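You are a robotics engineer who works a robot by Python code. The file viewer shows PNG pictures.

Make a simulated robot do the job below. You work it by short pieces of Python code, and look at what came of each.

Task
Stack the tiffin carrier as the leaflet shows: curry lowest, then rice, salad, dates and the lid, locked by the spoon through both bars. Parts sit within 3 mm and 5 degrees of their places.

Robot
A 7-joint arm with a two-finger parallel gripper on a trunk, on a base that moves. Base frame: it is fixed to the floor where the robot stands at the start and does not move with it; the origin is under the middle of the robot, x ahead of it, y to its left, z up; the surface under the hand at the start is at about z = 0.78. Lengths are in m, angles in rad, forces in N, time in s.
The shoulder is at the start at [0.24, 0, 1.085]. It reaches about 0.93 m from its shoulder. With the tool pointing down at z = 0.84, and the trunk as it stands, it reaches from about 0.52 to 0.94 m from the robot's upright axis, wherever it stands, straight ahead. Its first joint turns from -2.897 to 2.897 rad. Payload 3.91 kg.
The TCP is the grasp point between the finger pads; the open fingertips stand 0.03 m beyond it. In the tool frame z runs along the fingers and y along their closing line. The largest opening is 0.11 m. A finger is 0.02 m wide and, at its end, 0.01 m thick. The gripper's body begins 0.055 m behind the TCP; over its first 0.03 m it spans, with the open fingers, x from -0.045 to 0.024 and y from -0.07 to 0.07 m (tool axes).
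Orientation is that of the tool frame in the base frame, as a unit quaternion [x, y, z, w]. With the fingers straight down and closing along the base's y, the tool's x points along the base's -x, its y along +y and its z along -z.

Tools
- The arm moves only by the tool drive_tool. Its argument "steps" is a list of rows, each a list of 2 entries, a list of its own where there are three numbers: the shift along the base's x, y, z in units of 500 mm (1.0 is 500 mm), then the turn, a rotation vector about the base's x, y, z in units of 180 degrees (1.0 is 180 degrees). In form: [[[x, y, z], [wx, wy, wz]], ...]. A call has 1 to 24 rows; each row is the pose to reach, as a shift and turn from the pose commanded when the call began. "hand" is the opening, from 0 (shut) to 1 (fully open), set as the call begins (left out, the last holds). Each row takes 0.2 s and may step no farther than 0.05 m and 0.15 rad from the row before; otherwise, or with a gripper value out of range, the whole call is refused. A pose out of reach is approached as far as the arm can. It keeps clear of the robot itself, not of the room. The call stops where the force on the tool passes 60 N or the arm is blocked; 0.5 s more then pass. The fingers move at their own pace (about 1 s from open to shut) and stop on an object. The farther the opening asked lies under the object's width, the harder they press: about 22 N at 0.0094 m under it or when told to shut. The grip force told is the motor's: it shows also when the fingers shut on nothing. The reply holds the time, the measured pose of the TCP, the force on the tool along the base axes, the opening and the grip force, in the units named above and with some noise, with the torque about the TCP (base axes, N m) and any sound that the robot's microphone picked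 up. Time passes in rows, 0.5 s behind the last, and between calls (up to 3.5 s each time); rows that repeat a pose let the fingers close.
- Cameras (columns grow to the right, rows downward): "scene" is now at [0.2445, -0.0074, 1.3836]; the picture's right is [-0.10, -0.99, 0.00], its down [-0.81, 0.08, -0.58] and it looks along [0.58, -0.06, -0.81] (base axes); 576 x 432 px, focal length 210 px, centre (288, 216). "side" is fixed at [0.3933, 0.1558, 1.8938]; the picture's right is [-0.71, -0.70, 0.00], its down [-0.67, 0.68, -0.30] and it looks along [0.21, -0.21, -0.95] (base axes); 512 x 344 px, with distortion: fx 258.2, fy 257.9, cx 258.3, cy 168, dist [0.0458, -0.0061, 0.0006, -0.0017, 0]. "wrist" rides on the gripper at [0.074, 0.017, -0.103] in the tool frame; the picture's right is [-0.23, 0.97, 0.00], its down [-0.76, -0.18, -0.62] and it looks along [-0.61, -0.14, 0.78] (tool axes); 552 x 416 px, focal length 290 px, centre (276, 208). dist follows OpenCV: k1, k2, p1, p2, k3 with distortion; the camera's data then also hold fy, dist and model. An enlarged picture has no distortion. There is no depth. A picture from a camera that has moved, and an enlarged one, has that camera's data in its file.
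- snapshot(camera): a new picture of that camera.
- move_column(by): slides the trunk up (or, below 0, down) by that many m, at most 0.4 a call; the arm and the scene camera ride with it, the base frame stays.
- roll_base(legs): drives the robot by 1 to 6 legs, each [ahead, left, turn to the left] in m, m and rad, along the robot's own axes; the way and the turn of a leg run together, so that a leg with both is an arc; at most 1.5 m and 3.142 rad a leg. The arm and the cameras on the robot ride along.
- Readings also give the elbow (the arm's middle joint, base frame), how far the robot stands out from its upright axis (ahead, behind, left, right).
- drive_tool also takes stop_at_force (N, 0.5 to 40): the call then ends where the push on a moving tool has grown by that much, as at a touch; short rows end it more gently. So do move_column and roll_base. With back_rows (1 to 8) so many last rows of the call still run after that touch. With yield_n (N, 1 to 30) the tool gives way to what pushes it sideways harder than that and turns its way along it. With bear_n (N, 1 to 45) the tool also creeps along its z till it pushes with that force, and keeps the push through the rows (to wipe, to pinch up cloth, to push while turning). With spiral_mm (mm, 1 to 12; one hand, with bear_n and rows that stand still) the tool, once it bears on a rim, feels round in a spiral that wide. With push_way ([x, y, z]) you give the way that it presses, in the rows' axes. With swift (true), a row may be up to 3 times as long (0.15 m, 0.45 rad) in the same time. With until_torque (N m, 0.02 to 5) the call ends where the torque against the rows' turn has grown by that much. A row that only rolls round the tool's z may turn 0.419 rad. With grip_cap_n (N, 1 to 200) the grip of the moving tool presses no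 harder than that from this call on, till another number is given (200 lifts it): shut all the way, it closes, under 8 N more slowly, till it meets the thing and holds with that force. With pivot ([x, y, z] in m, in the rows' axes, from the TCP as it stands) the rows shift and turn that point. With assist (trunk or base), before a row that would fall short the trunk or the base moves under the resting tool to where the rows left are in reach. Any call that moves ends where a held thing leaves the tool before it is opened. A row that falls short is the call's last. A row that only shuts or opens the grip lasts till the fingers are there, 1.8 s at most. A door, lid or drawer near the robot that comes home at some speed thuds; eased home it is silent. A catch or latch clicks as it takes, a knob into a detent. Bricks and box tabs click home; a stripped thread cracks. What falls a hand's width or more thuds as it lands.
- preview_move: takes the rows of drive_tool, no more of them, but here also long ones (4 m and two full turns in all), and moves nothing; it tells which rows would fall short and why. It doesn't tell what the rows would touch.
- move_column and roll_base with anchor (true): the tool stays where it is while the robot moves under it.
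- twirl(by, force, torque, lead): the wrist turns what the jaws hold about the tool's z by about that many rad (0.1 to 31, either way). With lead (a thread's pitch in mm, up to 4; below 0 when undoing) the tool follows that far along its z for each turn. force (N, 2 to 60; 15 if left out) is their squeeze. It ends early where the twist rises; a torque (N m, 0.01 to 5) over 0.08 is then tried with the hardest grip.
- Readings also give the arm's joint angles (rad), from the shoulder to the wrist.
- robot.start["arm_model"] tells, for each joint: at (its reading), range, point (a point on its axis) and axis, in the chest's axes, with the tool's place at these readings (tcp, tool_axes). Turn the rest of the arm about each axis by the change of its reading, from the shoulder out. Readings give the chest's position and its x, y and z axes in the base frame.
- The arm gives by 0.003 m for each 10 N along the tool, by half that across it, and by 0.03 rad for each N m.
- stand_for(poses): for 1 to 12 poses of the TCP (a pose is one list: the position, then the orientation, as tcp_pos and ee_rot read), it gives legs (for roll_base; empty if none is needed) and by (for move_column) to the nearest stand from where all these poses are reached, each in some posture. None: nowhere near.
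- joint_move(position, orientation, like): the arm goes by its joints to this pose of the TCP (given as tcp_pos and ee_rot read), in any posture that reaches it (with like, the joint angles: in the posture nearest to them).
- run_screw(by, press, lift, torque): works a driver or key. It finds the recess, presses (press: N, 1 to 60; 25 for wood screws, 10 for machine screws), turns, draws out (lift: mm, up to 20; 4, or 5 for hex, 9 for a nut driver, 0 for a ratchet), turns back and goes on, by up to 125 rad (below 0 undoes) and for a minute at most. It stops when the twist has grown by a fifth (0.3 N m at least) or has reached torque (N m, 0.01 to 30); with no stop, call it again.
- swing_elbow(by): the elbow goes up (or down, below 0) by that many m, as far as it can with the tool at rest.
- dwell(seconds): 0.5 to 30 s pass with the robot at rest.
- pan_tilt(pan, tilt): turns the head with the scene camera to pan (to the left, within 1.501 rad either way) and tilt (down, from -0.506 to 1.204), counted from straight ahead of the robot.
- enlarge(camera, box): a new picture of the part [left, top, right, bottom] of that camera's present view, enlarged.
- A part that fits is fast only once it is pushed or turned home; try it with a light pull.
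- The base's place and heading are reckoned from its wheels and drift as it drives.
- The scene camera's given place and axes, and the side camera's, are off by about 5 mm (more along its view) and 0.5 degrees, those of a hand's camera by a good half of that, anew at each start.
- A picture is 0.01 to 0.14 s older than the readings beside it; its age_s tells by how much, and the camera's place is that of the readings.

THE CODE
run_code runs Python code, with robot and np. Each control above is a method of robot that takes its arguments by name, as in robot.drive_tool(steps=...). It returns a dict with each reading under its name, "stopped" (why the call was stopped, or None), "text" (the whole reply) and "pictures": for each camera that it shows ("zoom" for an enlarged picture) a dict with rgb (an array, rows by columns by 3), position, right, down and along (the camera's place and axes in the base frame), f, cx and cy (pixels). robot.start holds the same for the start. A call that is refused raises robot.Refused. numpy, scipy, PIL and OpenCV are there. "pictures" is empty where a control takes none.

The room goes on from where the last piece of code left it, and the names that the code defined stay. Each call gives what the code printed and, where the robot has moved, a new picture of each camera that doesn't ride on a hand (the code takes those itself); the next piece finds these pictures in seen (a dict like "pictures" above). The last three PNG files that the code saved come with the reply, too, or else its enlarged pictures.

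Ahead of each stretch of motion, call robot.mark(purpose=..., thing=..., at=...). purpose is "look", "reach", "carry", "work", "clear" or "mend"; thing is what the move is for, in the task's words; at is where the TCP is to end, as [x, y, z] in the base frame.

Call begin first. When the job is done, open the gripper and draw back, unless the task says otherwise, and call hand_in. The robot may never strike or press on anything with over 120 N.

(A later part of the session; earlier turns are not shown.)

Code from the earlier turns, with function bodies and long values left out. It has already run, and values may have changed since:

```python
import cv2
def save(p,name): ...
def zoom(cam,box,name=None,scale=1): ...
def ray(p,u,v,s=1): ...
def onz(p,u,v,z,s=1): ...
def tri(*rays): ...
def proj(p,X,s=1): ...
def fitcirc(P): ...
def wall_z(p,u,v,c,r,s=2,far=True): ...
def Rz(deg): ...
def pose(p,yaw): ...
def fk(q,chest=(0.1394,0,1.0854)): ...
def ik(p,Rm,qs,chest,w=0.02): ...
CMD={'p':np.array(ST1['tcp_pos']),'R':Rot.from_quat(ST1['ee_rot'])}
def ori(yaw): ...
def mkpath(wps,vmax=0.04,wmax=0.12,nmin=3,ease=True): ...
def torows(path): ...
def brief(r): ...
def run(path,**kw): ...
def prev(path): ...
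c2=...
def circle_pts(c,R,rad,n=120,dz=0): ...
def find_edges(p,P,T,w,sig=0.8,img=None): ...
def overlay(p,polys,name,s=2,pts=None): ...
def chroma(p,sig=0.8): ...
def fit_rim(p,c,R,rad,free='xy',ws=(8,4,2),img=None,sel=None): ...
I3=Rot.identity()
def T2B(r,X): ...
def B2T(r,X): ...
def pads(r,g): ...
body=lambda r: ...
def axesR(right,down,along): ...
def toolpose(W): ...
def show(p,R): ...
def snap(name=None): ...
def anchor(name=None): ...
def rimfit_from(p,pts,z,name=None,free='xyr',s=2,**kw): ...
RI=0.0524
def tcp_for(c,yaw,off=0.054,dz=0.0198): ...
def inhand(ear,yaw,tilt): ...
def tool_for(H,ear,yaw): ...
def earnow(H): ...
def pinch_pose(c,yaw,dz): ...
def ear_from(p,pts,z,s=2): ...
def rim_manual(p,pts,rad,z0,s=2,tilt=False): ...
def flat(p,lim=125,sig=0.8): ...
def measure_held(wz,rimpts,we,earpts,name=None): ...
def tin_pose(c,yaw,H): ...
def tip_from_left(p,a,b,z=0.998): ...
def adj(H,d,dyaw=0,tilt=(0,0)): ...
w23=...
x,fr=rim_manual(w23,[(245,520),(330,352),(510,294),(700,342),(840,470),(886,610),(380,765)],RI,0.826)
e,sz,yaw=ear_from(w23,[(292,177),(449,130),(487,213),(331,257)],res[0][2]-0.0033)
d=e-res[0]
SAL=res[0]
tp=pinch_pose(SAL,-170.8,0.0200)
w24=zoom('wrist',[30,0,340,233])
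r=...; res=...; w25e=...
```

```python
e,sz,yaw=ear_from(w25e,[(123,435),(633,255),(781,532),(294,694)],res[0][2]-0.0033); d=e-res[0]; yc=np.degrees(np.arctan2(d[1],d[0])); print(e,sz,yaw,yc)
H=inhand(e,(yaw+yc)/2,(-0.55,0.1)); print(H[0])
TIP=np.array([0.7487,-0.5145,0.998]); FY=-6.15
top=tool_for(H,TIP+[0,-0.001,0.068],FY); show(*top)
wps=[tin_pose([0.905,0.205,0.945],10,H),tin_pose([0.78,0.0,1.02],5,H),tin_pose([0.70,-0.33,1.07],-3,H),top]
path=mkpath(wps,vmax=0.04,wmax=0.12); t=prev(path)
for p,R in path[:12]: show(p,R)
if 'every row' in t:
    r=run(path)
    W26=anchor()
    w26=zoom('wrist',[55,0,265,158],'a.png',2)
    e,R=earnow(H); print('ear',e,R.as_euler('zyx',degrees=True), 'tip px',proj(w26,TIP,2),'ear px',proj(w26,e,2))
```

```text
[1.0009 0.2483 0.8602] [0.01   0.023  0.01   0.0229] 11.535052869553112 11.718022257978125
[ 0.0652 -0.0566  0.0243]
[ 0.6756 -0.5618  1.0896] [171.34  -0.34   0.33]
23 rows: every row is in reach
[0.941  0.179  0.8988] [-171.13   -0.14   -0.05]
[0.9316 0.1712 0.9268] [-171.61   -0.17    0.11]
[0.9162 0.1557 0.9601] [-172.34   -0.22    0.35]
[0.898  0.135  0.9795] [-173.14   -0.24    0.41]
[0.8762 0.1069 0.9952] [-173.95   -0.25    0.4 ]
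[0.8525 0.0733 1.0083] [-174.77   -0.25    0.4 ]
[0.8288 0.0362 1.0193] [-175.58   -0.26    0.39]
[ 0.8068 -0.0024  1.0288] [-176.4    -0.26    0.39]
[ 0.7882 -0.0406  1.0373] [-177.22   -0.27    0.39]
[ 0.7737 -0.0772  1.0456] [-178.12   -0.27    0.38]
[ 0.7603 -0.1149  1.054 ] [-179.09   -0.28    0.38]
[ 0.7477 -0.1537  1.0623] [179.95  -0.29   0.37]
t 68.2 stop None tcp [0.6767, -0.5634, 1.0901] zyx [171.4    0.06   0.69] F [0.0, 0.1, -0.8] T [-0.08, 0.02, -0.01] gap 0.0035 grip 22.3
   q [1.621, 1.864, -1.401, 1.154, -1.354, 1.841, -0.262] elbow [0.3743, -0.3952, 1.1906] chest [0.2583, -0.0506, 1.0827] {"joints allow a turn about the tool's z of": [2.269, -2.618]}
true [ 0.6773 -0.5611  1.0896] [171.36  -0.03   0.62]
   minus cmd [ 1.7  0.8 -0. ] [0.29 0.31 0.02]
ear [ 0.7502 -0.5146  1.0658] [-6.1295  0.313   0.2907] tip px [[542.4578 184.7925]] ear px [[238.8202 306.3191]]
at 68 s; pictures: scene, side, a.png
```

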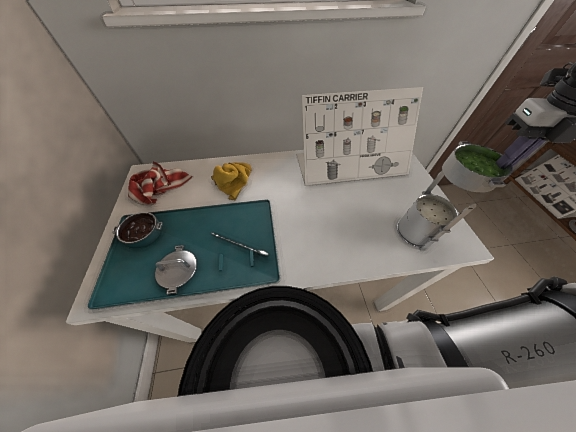

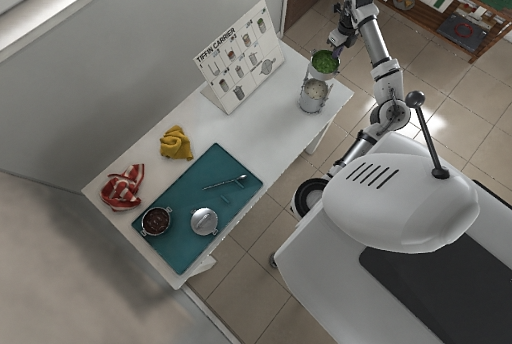

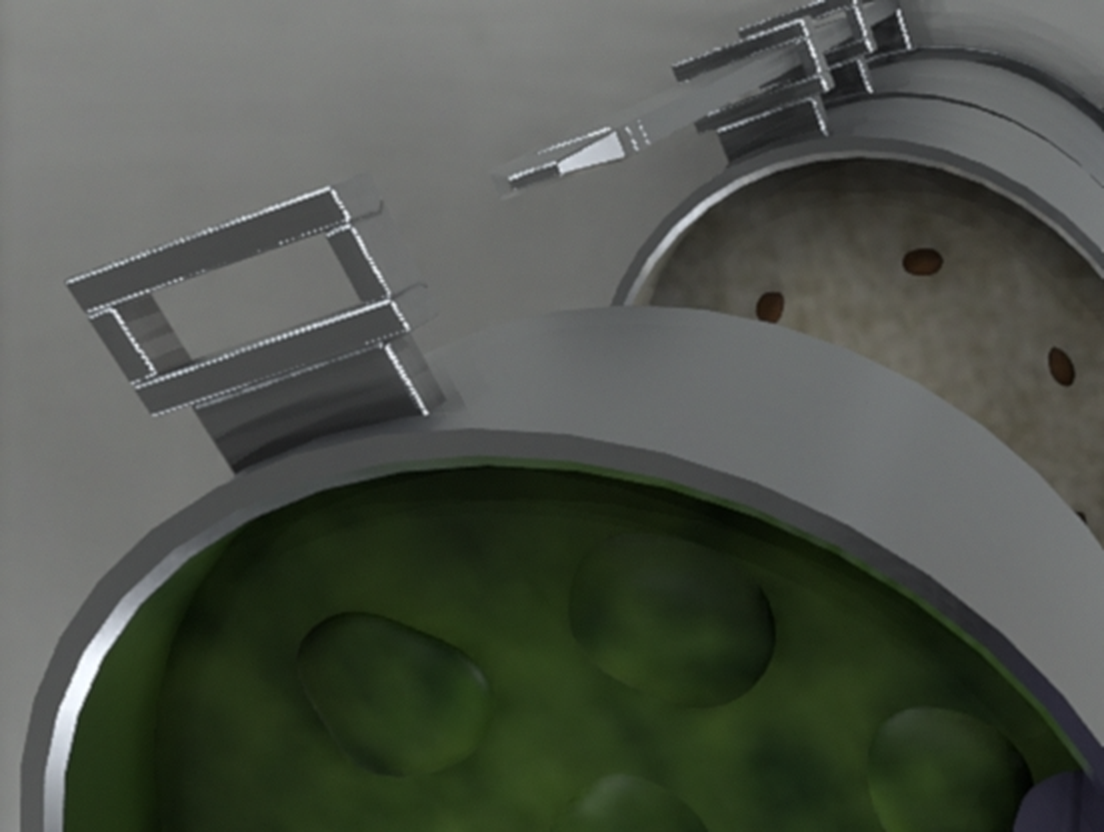

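```python
print(onz(w26,535,176,0.998,2))
tp=tool_for(H,[0.7495,-0.5152,1.0095],FY)
r=run(mkpath([tp],vmax=0.022))
W27=anchor()
w27e=zoom('wrist',[55,10,165,93],'a.png',2)
c27=zoom('scene',[425,155,497,220],'b.png',2)
s27=zoom('side',[298,55,346,95],'c.png',2)
e,R=earnow(H); print('ear',e,R.as_euler('zyx',degrees=True))
```

```text
[ 0.7497 -0.5142  0.998 ]
t 69.4 stop None tcp [0.6757, -0.5628, 1.0341] zyx [171.4   -0.38   0.43] F [-0.5, 0.4, -1.5] T [-0.14, 0.02, -0.01] gap 0.0035 grip 21.9
   q [1.665, 1.789, -1.438, 1.255, -1.393, 1.758, -0.227] elbow [0.3579, -0.3995, 1.164] chest [0.2583, -0.0506, 1.0827] {"joints allow a turn about the tool's z of": [3.142, -2.793]}
true [ 0.6757 -0.5631  1.0341] [171.36  -0.38   0.33]
   minus cmd [-0.7 -1.6  1. ] [ 0.   -0.04  0.02]
ear [ 0.7488 -0.5167  1.0105] [-6.1294 -0.0396  0.0049]
at 69 s; pictures: scene, side, a.png, b.png, c.png
```

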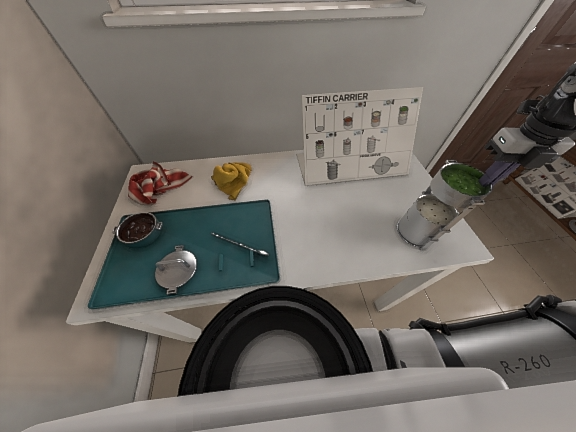

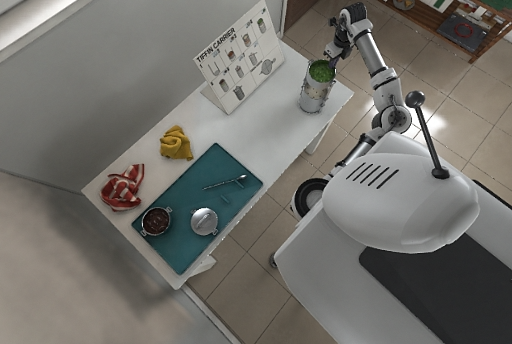

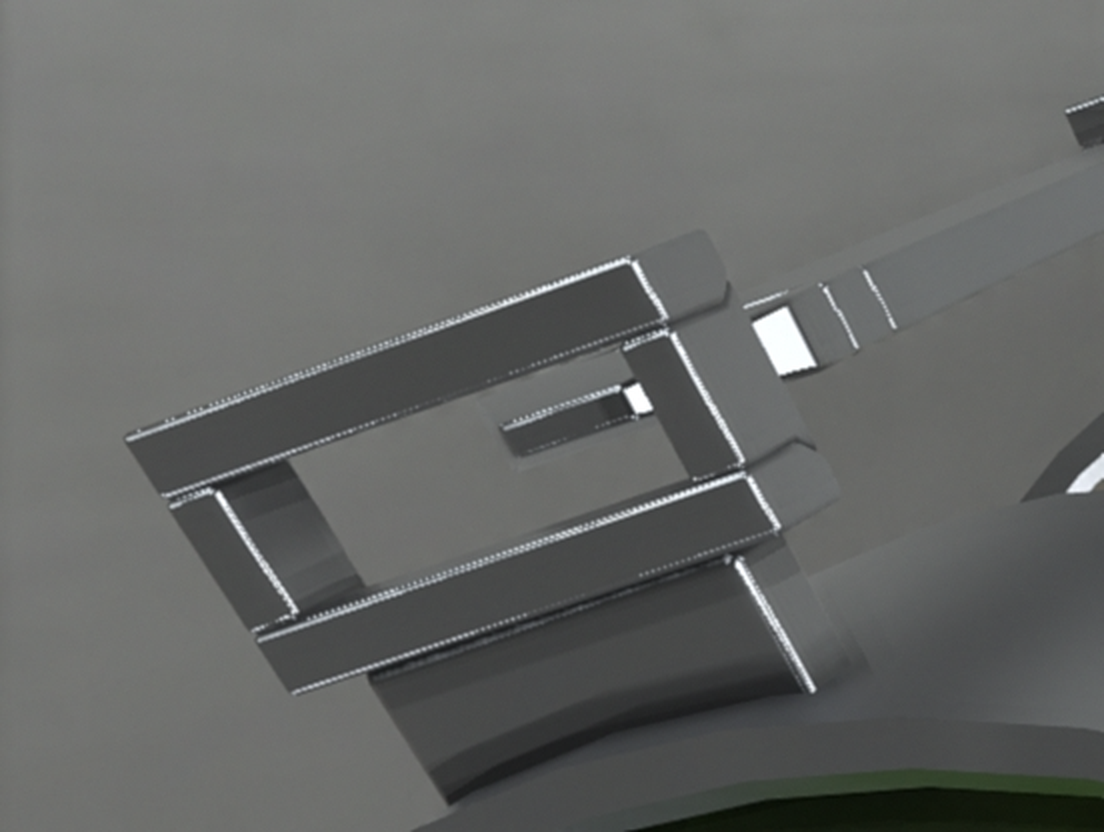

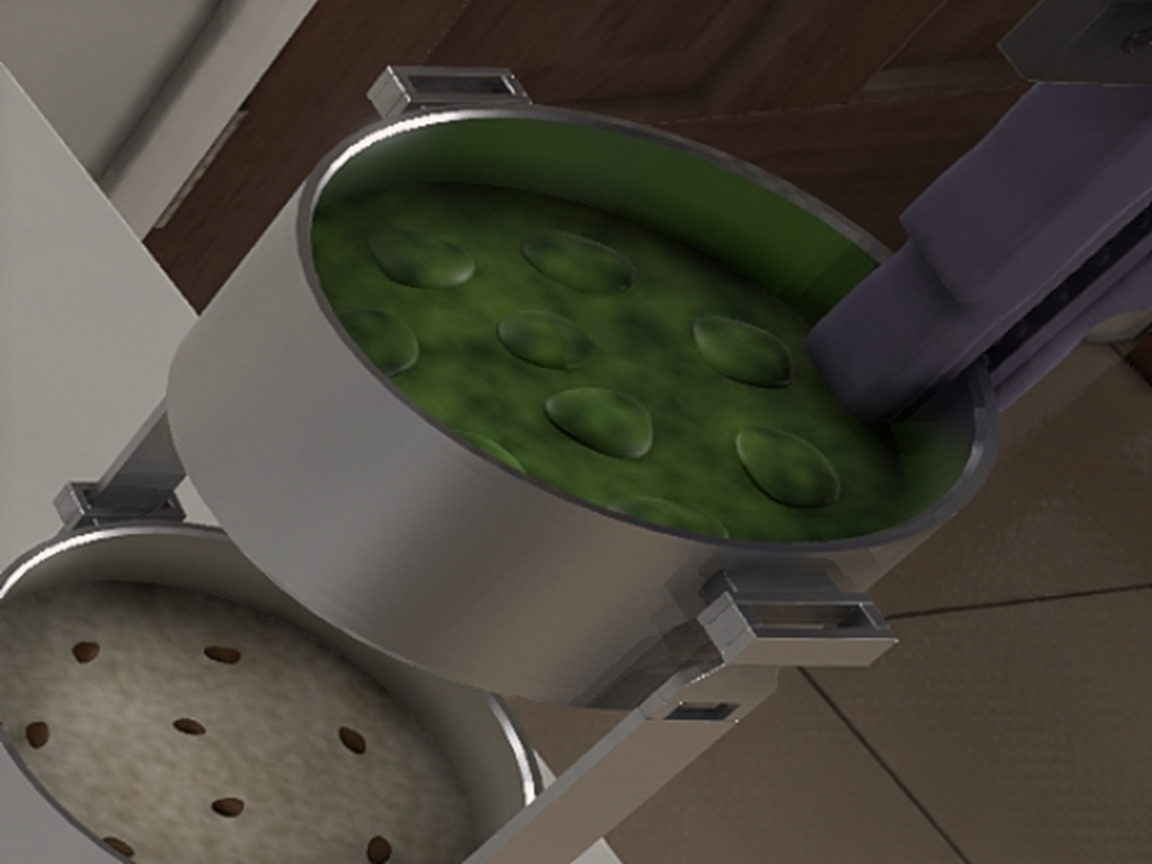

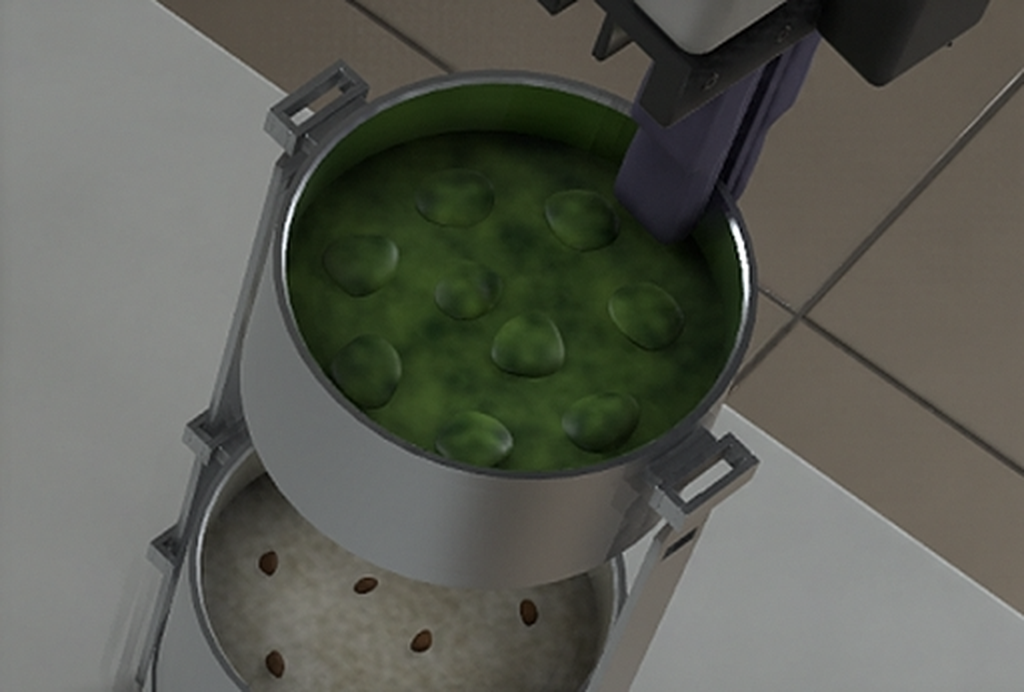

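```python
t=np.array([onz(w27e,*q,0.999,2) for q in [(500,428),(618,386),(635,416),(517,457)]]).mean(0); print('wrist tip-ear',t-e)
sl=tri(ray(c27,703,711,2),ray(s27,680,541,2))[0]; en=tri(ray(c27,813,617,2),ray(s27,713,474,2))[0]; ef=tri(ray(c27,462,85,2),ray(s27,324,93,2))[0]
print('slot',sl,'near ear-slot',en-sl,'far',ef-sl)
```

```text
wrist tip-ear [ 0.0004  0.0006 -0.0115]
slot [ 0.6159 -0.4954  1.0011] near ear-slot [-0.0005  0.0003  0.0258] far [ 0.1317 -0.0185  0.0231]
at 69 s; pictures: none, as the robot has not moved
```

```python
p,R=adj(H,[0.0003,0.0005,0],0,(0,0)); z0=e[2]
path=[(p+[0,0,z-z0],R) for z in (1.006,1.0,0.994,0.985,0.965,0.948,0.942,0.939,0.936,0.933,0.930)]
r=run(path,stop_at_force=3.5)
W28=anchor()
w28=zoom('wrist',[20,0,340,240],'a.png',2)
c28=zoom('scene',[392,160,482,250],'b.png',2)
e,R=earnow(H); print('ear',e,R.as_euler('zyx',degrees=True))
```

```text
time: 73.4
tcp_pos: [0.6757, -0.5635, 0.9606]
ee_rot: [0.997, -0.075, 0.003, -0.004]
contact_force: [-0.3, -0.2, -1.7]
wrist_torque: [-0.08, 0.06, -0.03]
finger_gap: 0.0035
grasp_force: 21.9
joint angles: [1.689, 1.695, -1.506, 1.332, -1.457, 1.656, -0.199]
elbow: [0.3496, -0.4107, 1.1313]
joints allow a turn about the tool's z of: [3.142, -2.793]
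trunk travel left (down, up): [-0.598, 0.085]
robot x, y, heading: [0.1161, -0.0465, -0.003]
stands out: [0.656, 0.34, 0.34, 0.573]
chest position: [0.2583, -0.0506, 1.0827]
chest axes: [[1.0, -0.0011, -0.0001], [0.0011, 1.0, 0.0001], [0.0001, -0.0001, 1.0]]
head pan, tilt: [-0.099, 0.948]
stopped in row 11: the force on the tool changed by as much as was asked; the commanded pose now lies on the row's line, as far along as the tool got
t 73.4 stop stopped in row 11: the force on the tool changed by as much as was asked; the commanded pose now lies on the row's line, as far along as the tool got tcp [0.6757, -0.5635, 0.9606] zyx [171.4   -0.38   0.43] F [-0.3, -0.2, -1.7] T [-0.08, 0.06, -0.03] gap 0.0035 grip 21.9
   q [1.689, 1.695, -1.506, 1.332, -1.457, 1.656, -0.199] elbow [0.3496, -0.4107, 1.1313] chest [0.2583, -0.0506, 1.0827] {"joints allow a turn about the tool's z of": [3.142, -2.793], 'stopped in row 11': "the force on the tool changed by as much as was asked; the commanded pose now lies on the row's line, as far along as the tool got"}
true [ 0.677  -0.5621  0.9613] [171.33  -0.46   0.34]
   minus cmd [1.3 1.4 0.7] [-0.1  -0.09 -0.07]
ear [ 0.7502 -0.5158  0.9379] [-6.1581 -0.1253  0.0094]
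at 73 s; pictures: scene, side, a.png, b.png
```

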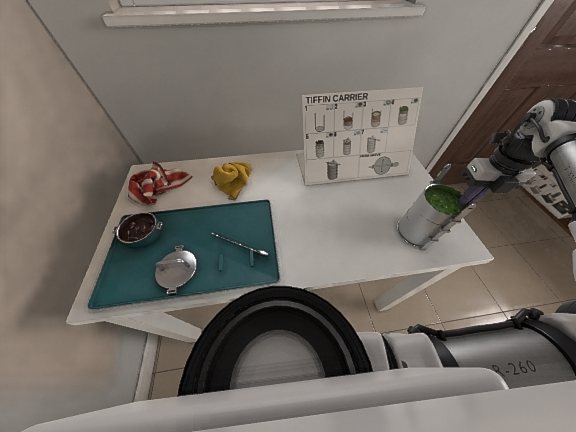

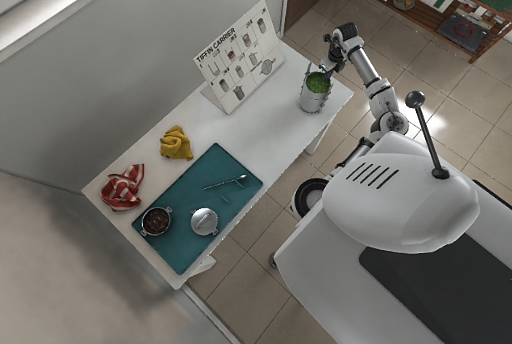

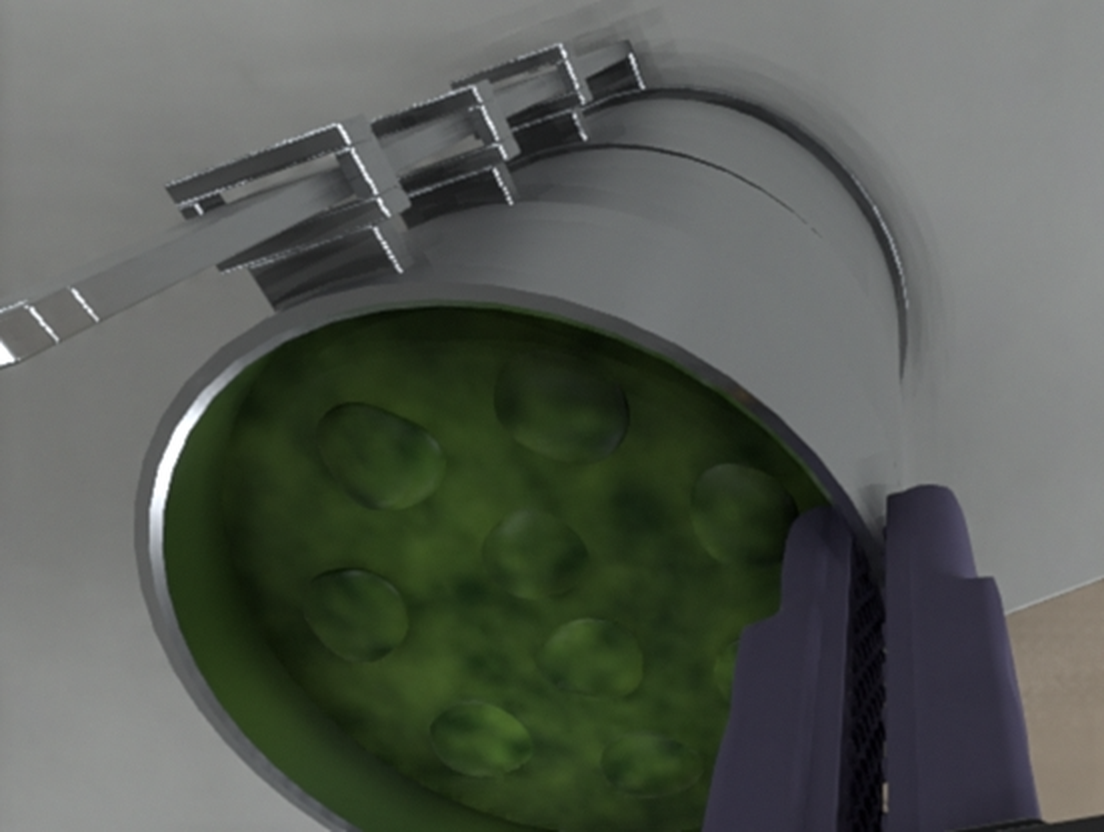

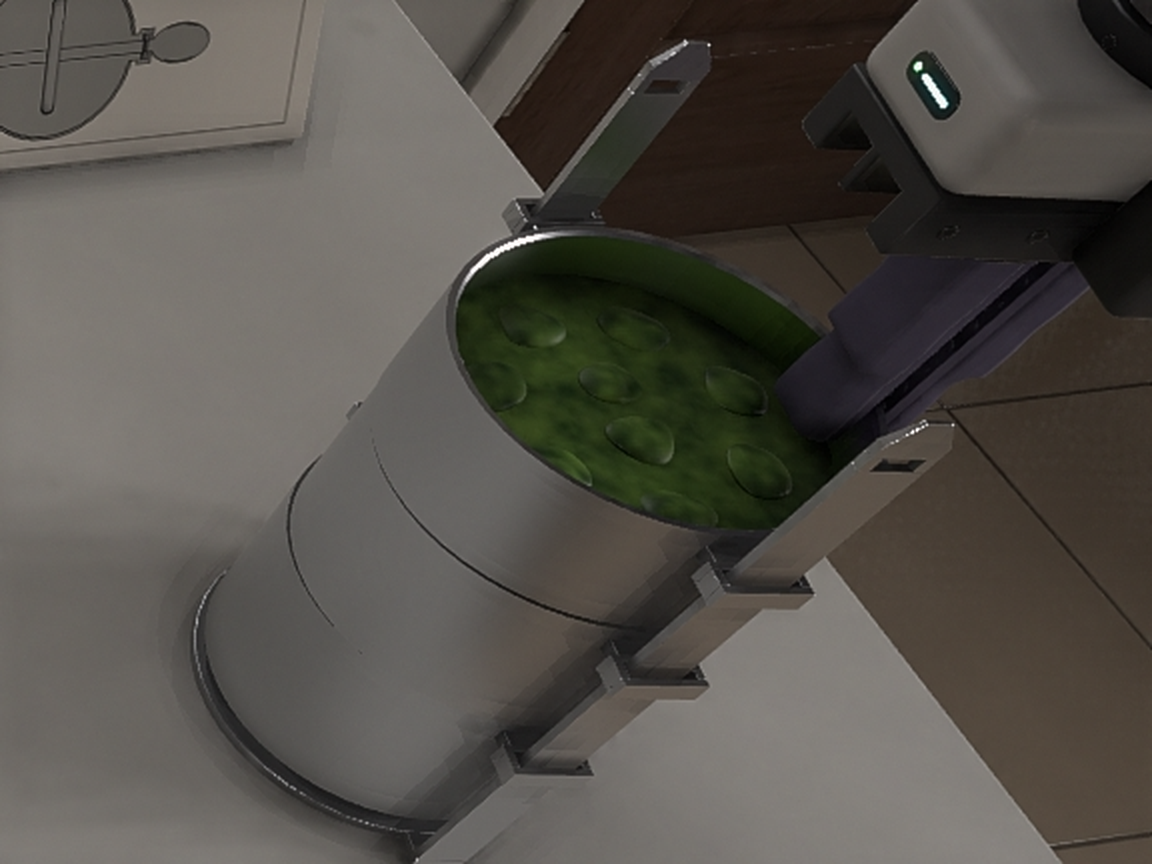

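```python
robot.mark(purpose='clear',thing='salad tin',at=[0.677,-0.562,1.055])
p=CMD['p'].copy(); R=CMD['R']
path=[(p+[0,0,-0.001],R)]*3+mkpath([(p+[0.001,0,0.097],R)],vmax=0.042)
r=run(path,hand=0.15)
W29=anchor()
w29=zoom('wrist',[90,0,340,188],'b.png',2)
z=zoom('scene',[105,203,175,255]); print('dates shift',cv2.phaseCorrelate(z['rgb'].mean(2),c2['dates']['rgb'].mean(2)))
tp=pinch_pose([0.7615,0.3675,0.821],-89.4,0.052)
path=mkpath([([0.71,-0.33,1.058],ori(-166)),([0.78,0.17,0.97],ori(-110)),tp],vmax=0.0425,wmax=0.12)
if r['finger_gap']>0.012 and 'every row' in prev(path):
    robot.mark(purpose='reach',thing='dates tin',at=[0.815,0.368,0.841])
    r=run(path)
    W30=anchor()
    w30=zoom('wrist',[40,0,340,226],'a.png',2)
```

```text
t 75.7 stop None tcp [0.6747, -0.562, 1.0554] zyx [171.4   -0.38   0.43] F [-0.2, -0.5, 0.2] T [0.02, 0.0, -0.02] gap 0.0165 grip 0.1
   q [1.655, 1.822, -1.426, 1.227, -1.37, 1.784, -0.237] elbow [0.3652, -0.398, 1.1774] chest [0.2582, -0.0506, 1.0827] {"joints allow a turn about the tool's z of": [3.142, -2.793]}
true [ 0.6768 -0.5622  1.0564] [171.34  -0.49   0.37]
   minus cmd [-1.2 -0.1 -1.9] [ 0.03 -0.02  0.01]
dates shift ((6.7669136528072045, 5.6462047813973015), 0.7720893081166037)
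23 rows: every row is in reach
t 81.3 stop None tcp [0.8141, 0.3676, 0.8754] zyx [-89.43  -0.16   0.32] F [0.6, 0.7, 0.0] T [-0.01, 0.01, 0.02] gap 0.0165 grip 0.1
   q [-0.105, 1.672, -1.717, 1.29, -1.436, 1.454, -0.202] elbow [0.7094, 0.0204, 1.114] chest [0.2574, -0.0501, 1.0852] {"joints allow a turn about the tool's z of": [3.491, -2.793]}
true [0.8154 0.368  0.8741] [-89.4   -0.2    0.32]
   minus cmd [ 0.4 -0.1  1.1] [ 0.32 -0.2  -0.01]
at 81 s; pictures: scene, side, b.png, a.png
```

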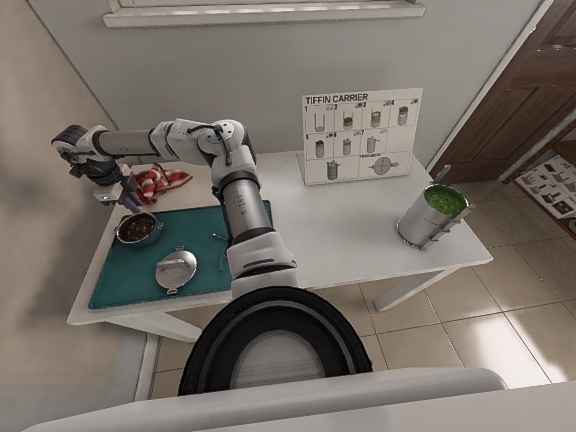

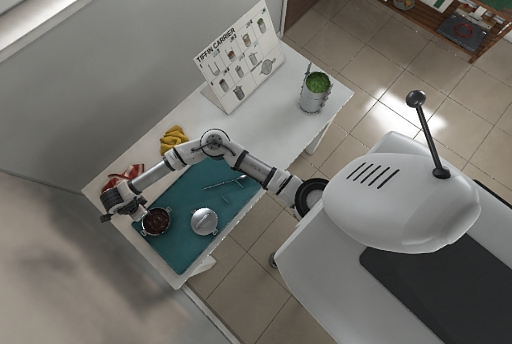

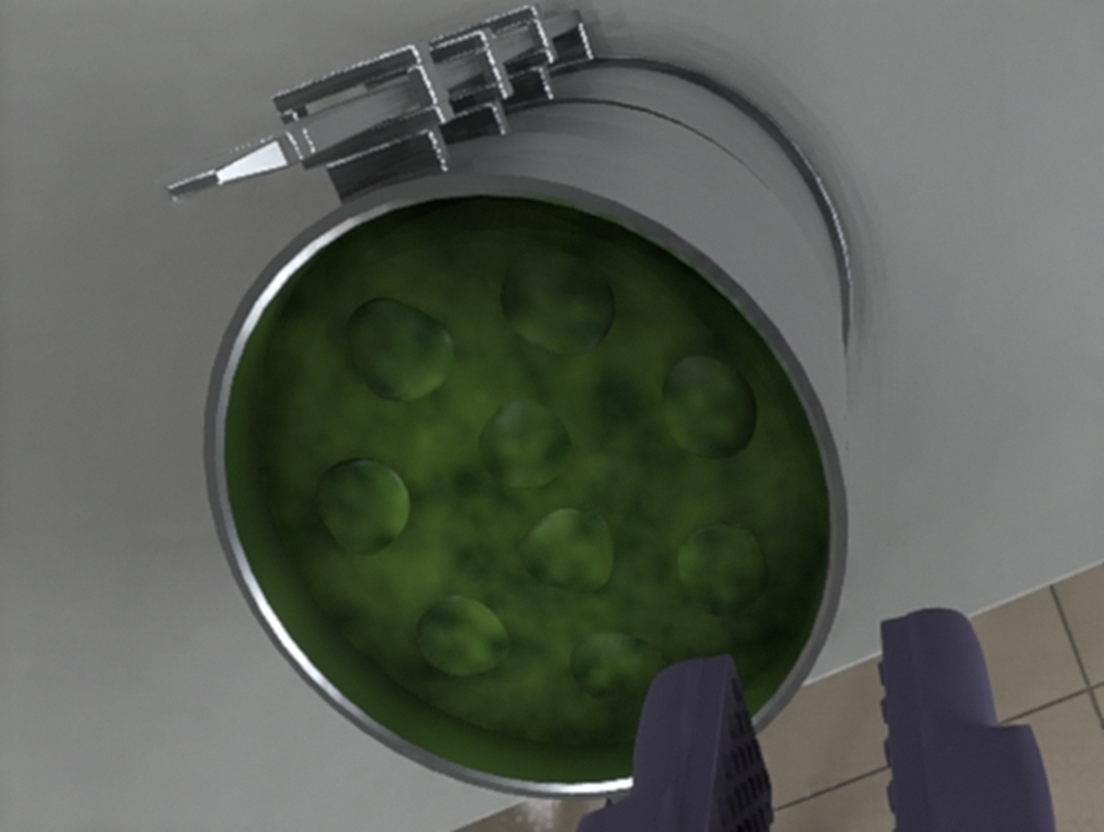

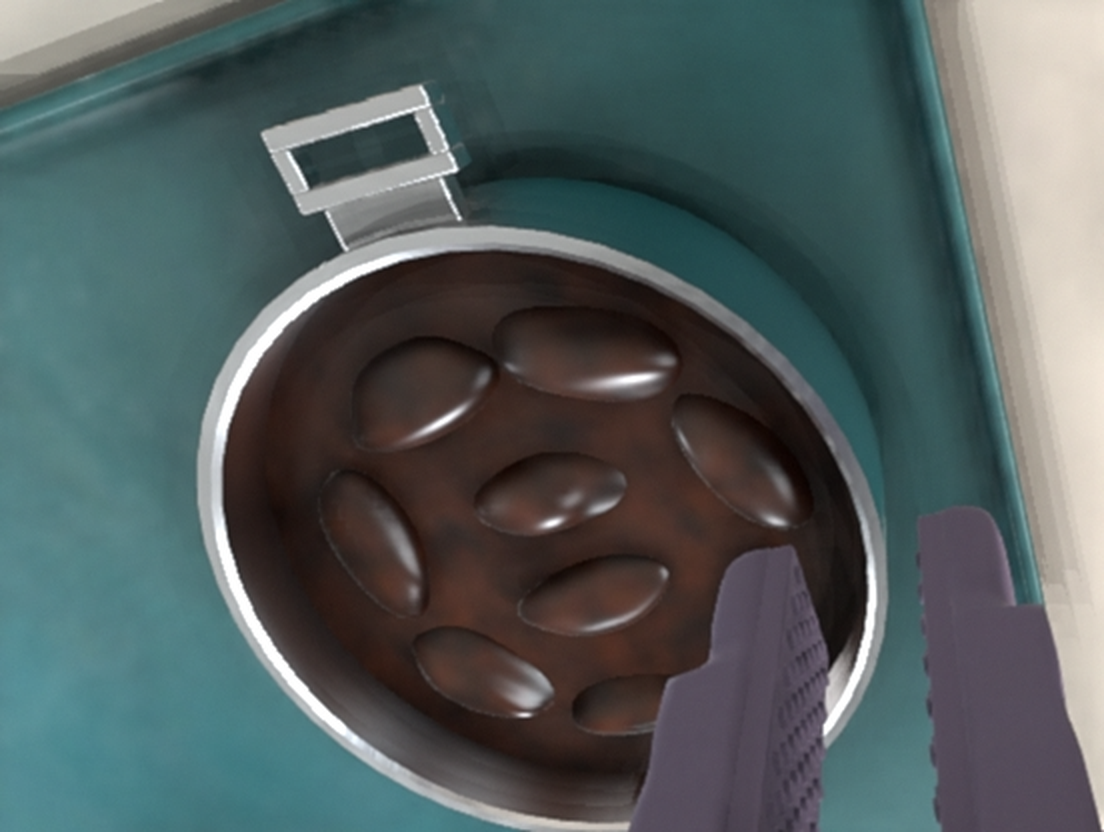

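```python
print('tip',onz(w29,193,186,0.998,2))
x,fr=rim_manual(w30,[(223,480),(310,308),(490,252),(680,297),(820,435),(866,590),(340,722)],RI,0.821); print(x,fr)
res=fit_rim(w30,x,I3,RI,'xyz',ws=(3,2,2),img=flat(w30,140)); print(res[0],res[4])
e,sz,yaw=ear_from(w30,[(260,133),(422,85),(457,170),(302,215)],res[0][2]-0.0033); d=e-res[0]; yc=np.degrees(np.arctan2(d[1],d[0])); print(e,sz,yaw,yc)
overlay(w30,[circle_pts(*res[:3])[0]],'b.png',pts=res[3]); DAT=res[0]
if abs(DAT[2]-0.821)<0.004 and res[4][0]>100:
    tp=pinch_pose(DAT,(yaw+yc)/2-180,0.0196)
    r=run(mkpath([tp],vmax=0.012))
    W31=anchor()
    w31=zoom('wrist',[30,0,340,233])
    res=fit_rim(w31,DAT,I3,RI,'xyz',img=flat(w31,140),ws=(8,5,3,2)); print(res[0],res[4],'in tool',CMD['R'].inv().apply(res[0]-CMD['p']))
    overlay(w31,[circle_pts(*res[:3])[0]],'a.png',pts=res[3])
```

```text
tip [ 0.7506 -0.5157  0.998 ]
[0.7616 0.3675 0.8181] [-0.     -0.0002 -0.0002  0.0006 -0.0001 -0.0002  0.0002]
[0.7615 0.3673 0.8178] (150, 0.28)
[0.7602 0.4331 0.8145] [0.0101 0.0235 0.01   0.0234] 90.92183921947095 91.1534811212903
t 82.5 stop None tcp [0.8148, 0.3669, 0.8374] zyx [-88.87  -0.24  -0.08] F [0.0, 0.8, -0.3] T [0.04, -0.02, 0.02] gap 0.0165 grip 0.0
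   q [-0.115, 1.621, -1.756, 1.274, -1.47, 1.412, -0.215] elbow [0.709, 0.0234, 1.0958] chest [0.2573, -0.0501, 1.0852] {"joints allow a turn about the tool's z of": [3.142, -2.793]}
true [0.8158 0.3684 0.8369] [-88.9   -0.15  -0.08]
   minus cmd [ 0.8  0.2 -0.5] [-0.08 -0.15  0.06]
[0.7611 0.3678 0.8184] (102, 0.43) in tool [ 0.0005 -0.0548  0.0183]
at 83 s; pictures: scene, side, b.png, a.png
```

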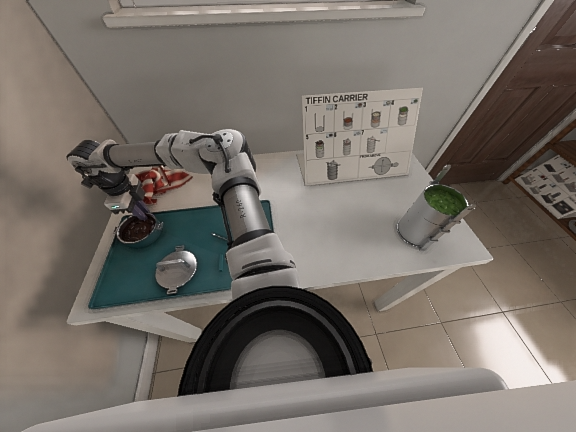

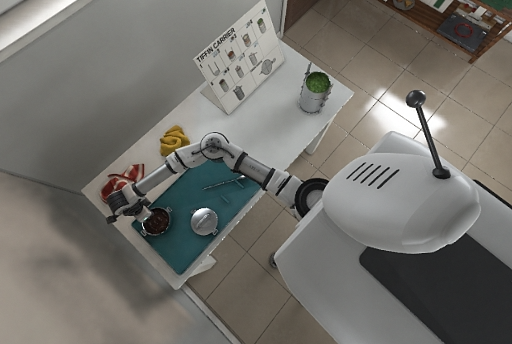

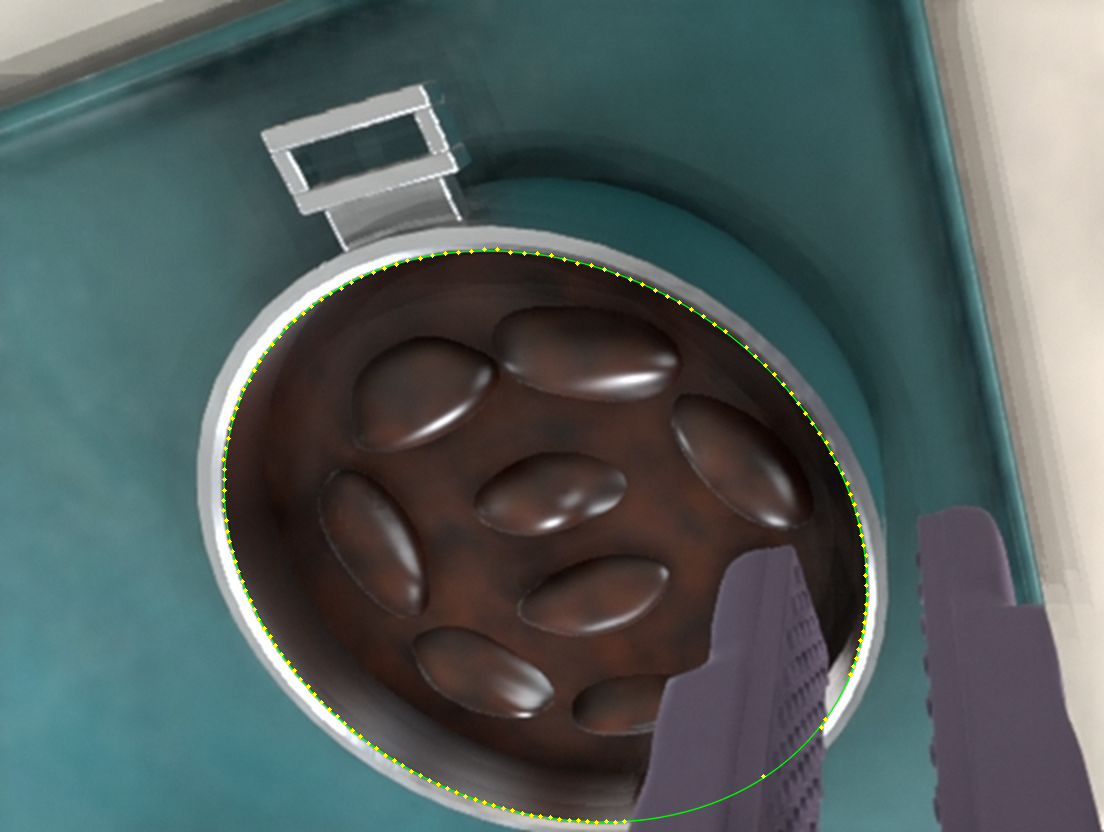

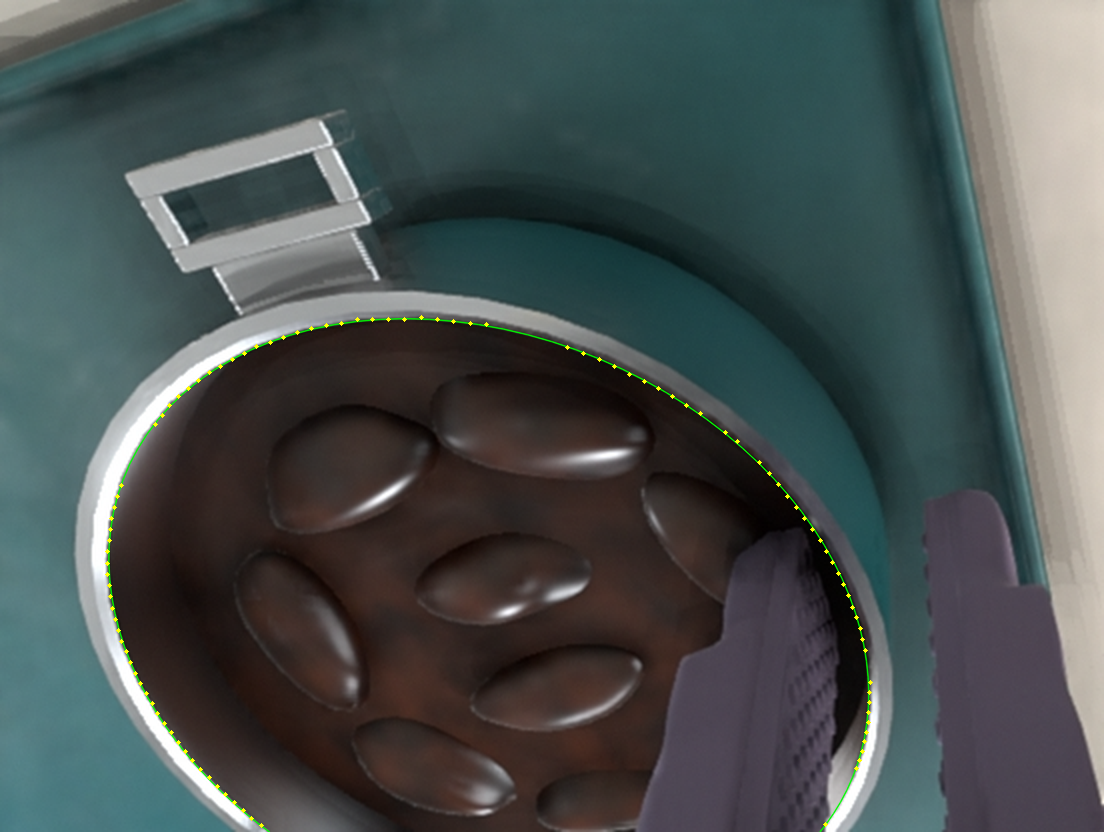

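```python
r=run([(CMD['p']+[-0.0005,0,0.0008],CMD['R'])],hand=0.0)
if 0.002<r['finger_gap']<0.006:
    robot.mark(purpose='carry',thing='dates tin',at=[0.677,-0.562,0.995])
    r=run(mkpath([(CMD['p']+[0,0,0.04],CMD['R'])],vmax=0.014))
    W32=anchor()
    w32=zoom('wrist',[30,0,340,233]); w32e=zoom('wrist',[55,10,165,93],'b.png',2)
    res=fit_rim(w32,CMD['p']+CMD['R'].apply([0,-0.0537,0.0195]),I3,RI,'xyzt',img=flat(w32,140),ws=(8,5,3,2)); print(res[0],res[1].as_rotvec(degrees=True),res[4],'in tool',CMD['R'].inv().apply(res[0]-CMD['p']))
    overlay(w32,[circle_pts(*res[:3])[0]],'a.png',pts=res[3])
```

```text
t 83.3 stop None tcp [0.815, 0.3674, 0.8364] zyx [-88.87  -0.08  -0.08] F [-0.4, 0.1, 0.5] T [-0.01, 0.02, -0.05] gap 0.0037 grip 21.7
   q [-0.115, 1.621, -1.754, 1.278, -1.47, 1.412, -0.211] elbow [0.709, 0.0234, 1.0958] chest [0.2574, -0.0501, 1.0852] {"joints allow a turn about the tool's z of": [3.142, -2.793]}
t 84.5 stop None tcp [0.8142, 0.367, 0.8797] zyx [-88.87  -0.08  -0.08] F [-0.6, -0.2, -1.6] T [0.01, -0.07, 0.01] gap 0.0034 grip 21.9
   q [-0.11, 1.677, -1.714, 1.283, -1.428, 1.466, -0.215] elbow [0.7104, 0.0231, 1.1152] chest [0.2574, -0.05, 1.0852] {"joints allow a turn about the tool's z of": [3.491, -2.793]}
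true [0.8152 0.3689 0.8787] [-88.82  -0.05  -0.11]
   minus cmd [-0.1  0.4  1.1] [-0.03  0.1   0.08]
[0.7612 0.3668 0.8594] [0.617  0.0052 0.    ] (100, 0.36) in tool [-0.0009 -0.054   0.0193]
at 85 s; pictures: scene, side, b.png, a.png
```

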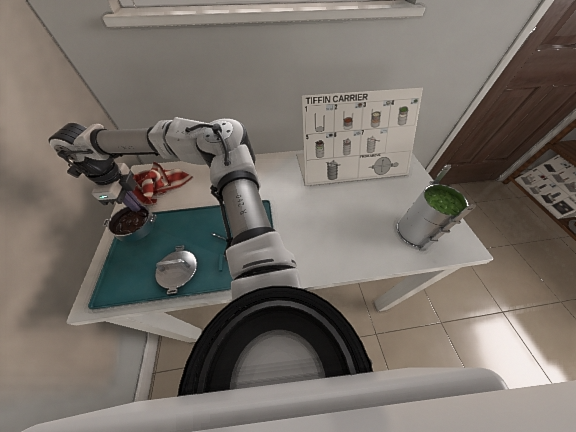

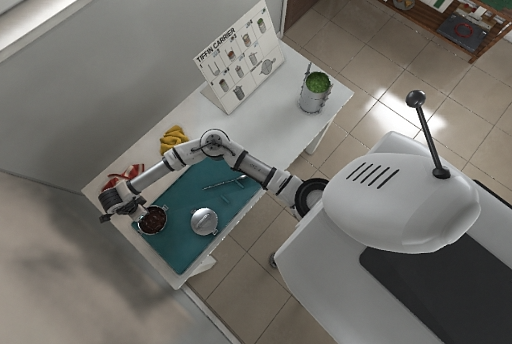

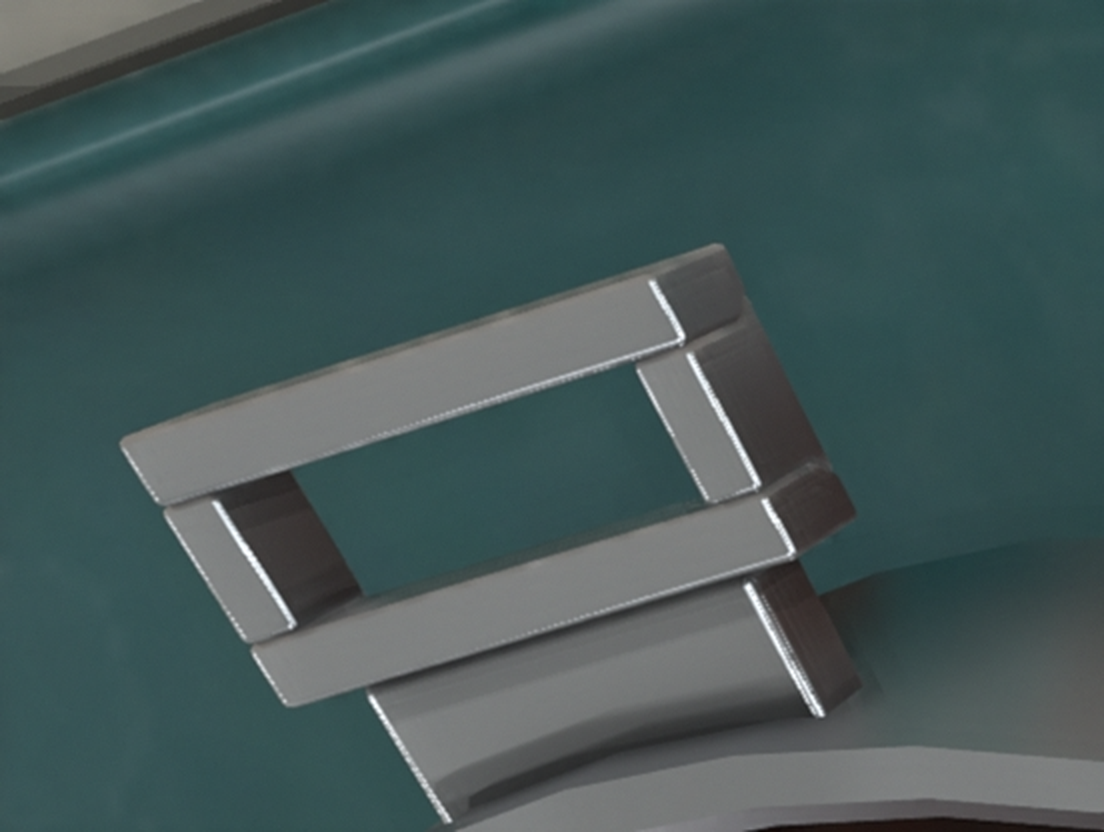

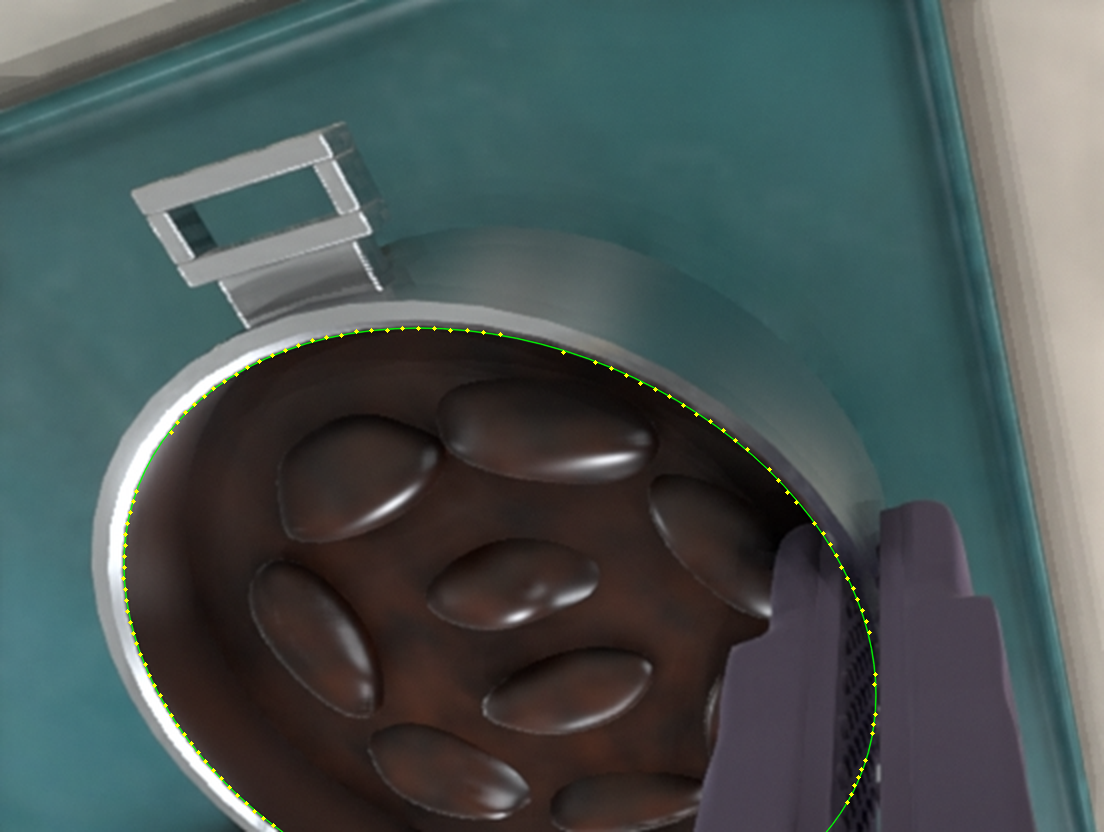

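```python
e,sz,yaw=ear_from(w32e,[(119,441),(648,272),(797,556),(288,708)],res[0][2]-0.0033); d=e-res[0]; yc=np.degrees(np.arctan2(d[1],d[0])); print(e,sz,yaw,yc)
H=inhand(e,(yaw+yc)/2,(0.1,-0.1)); print(H[0])
TIP=np.array([0.7497,-0.5152,0.998]); FY=-6.15
top=tool_for(H,TIP+[0,0,0.060],FY); show(*top)
wps=[tin_pose([0.755,0.31,0.92],86,H),tin_pose([0.72,0.03,1.0],57,H),tin_pose([0.69,-0.33,1.062],13,H),top]
path=mkpath(wps,vmax=0.0425,wmax=0.12); t=prev(path)
if 'every row' in t:
    r=run(path)
    W33=anchor()
    w33=zoom('wrist',[55,0,265,158],'a.png',2)
    e,R=earnow(H); print('ear',e,R.as_euler('zyx',degrees=True), 'tip px',proj(w33,TIP,2),'ear px',proj(w33,e,2))
```

```text
[0.7582 0.4324 0.8561] [0.0101 0.0232 0.0102 0.0233] 92.32014577959927 92.66619931450363
[ 0.0648 -0.0557  0.0225]
[ 0.6783 -0.5621  1.0807] [172.54   0.2    0.08]
24 rows: every row is in reach
t 89.8 stop None tcp [0.6774, -0.5615, 1.0785] zyx [172.43   0.66   0.39] F [0.2, -0.2, -2.5] T [-0.11, 0.01, 0.0] gap 0.0034 grip 22.5
   q [1.628, 1.857, -1.419, 1.18, -1.358, 1.826, -0.271] elbow [0.373, -0.3926, 1.1924] chest [0.2575, -0.0494, 1.0825] {"joints allow a turn about the tool's z of": [2.618, -2.618]}
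true [ 0.6771 -0.5607  1.0787] [172.51   0.57   0.19]
   minus cmd [-1.3  1.4 -2. ] [ 0.11  0.37 -0.03]
ear [ 0.7483 -0.5138  1.0557] [-6.1777  0.3658  0.1135] tip px [[503.6211 164.5765]] ear px [[241.5044 314.3068]]
at 90 s; pictures: scene, side, a.png
```

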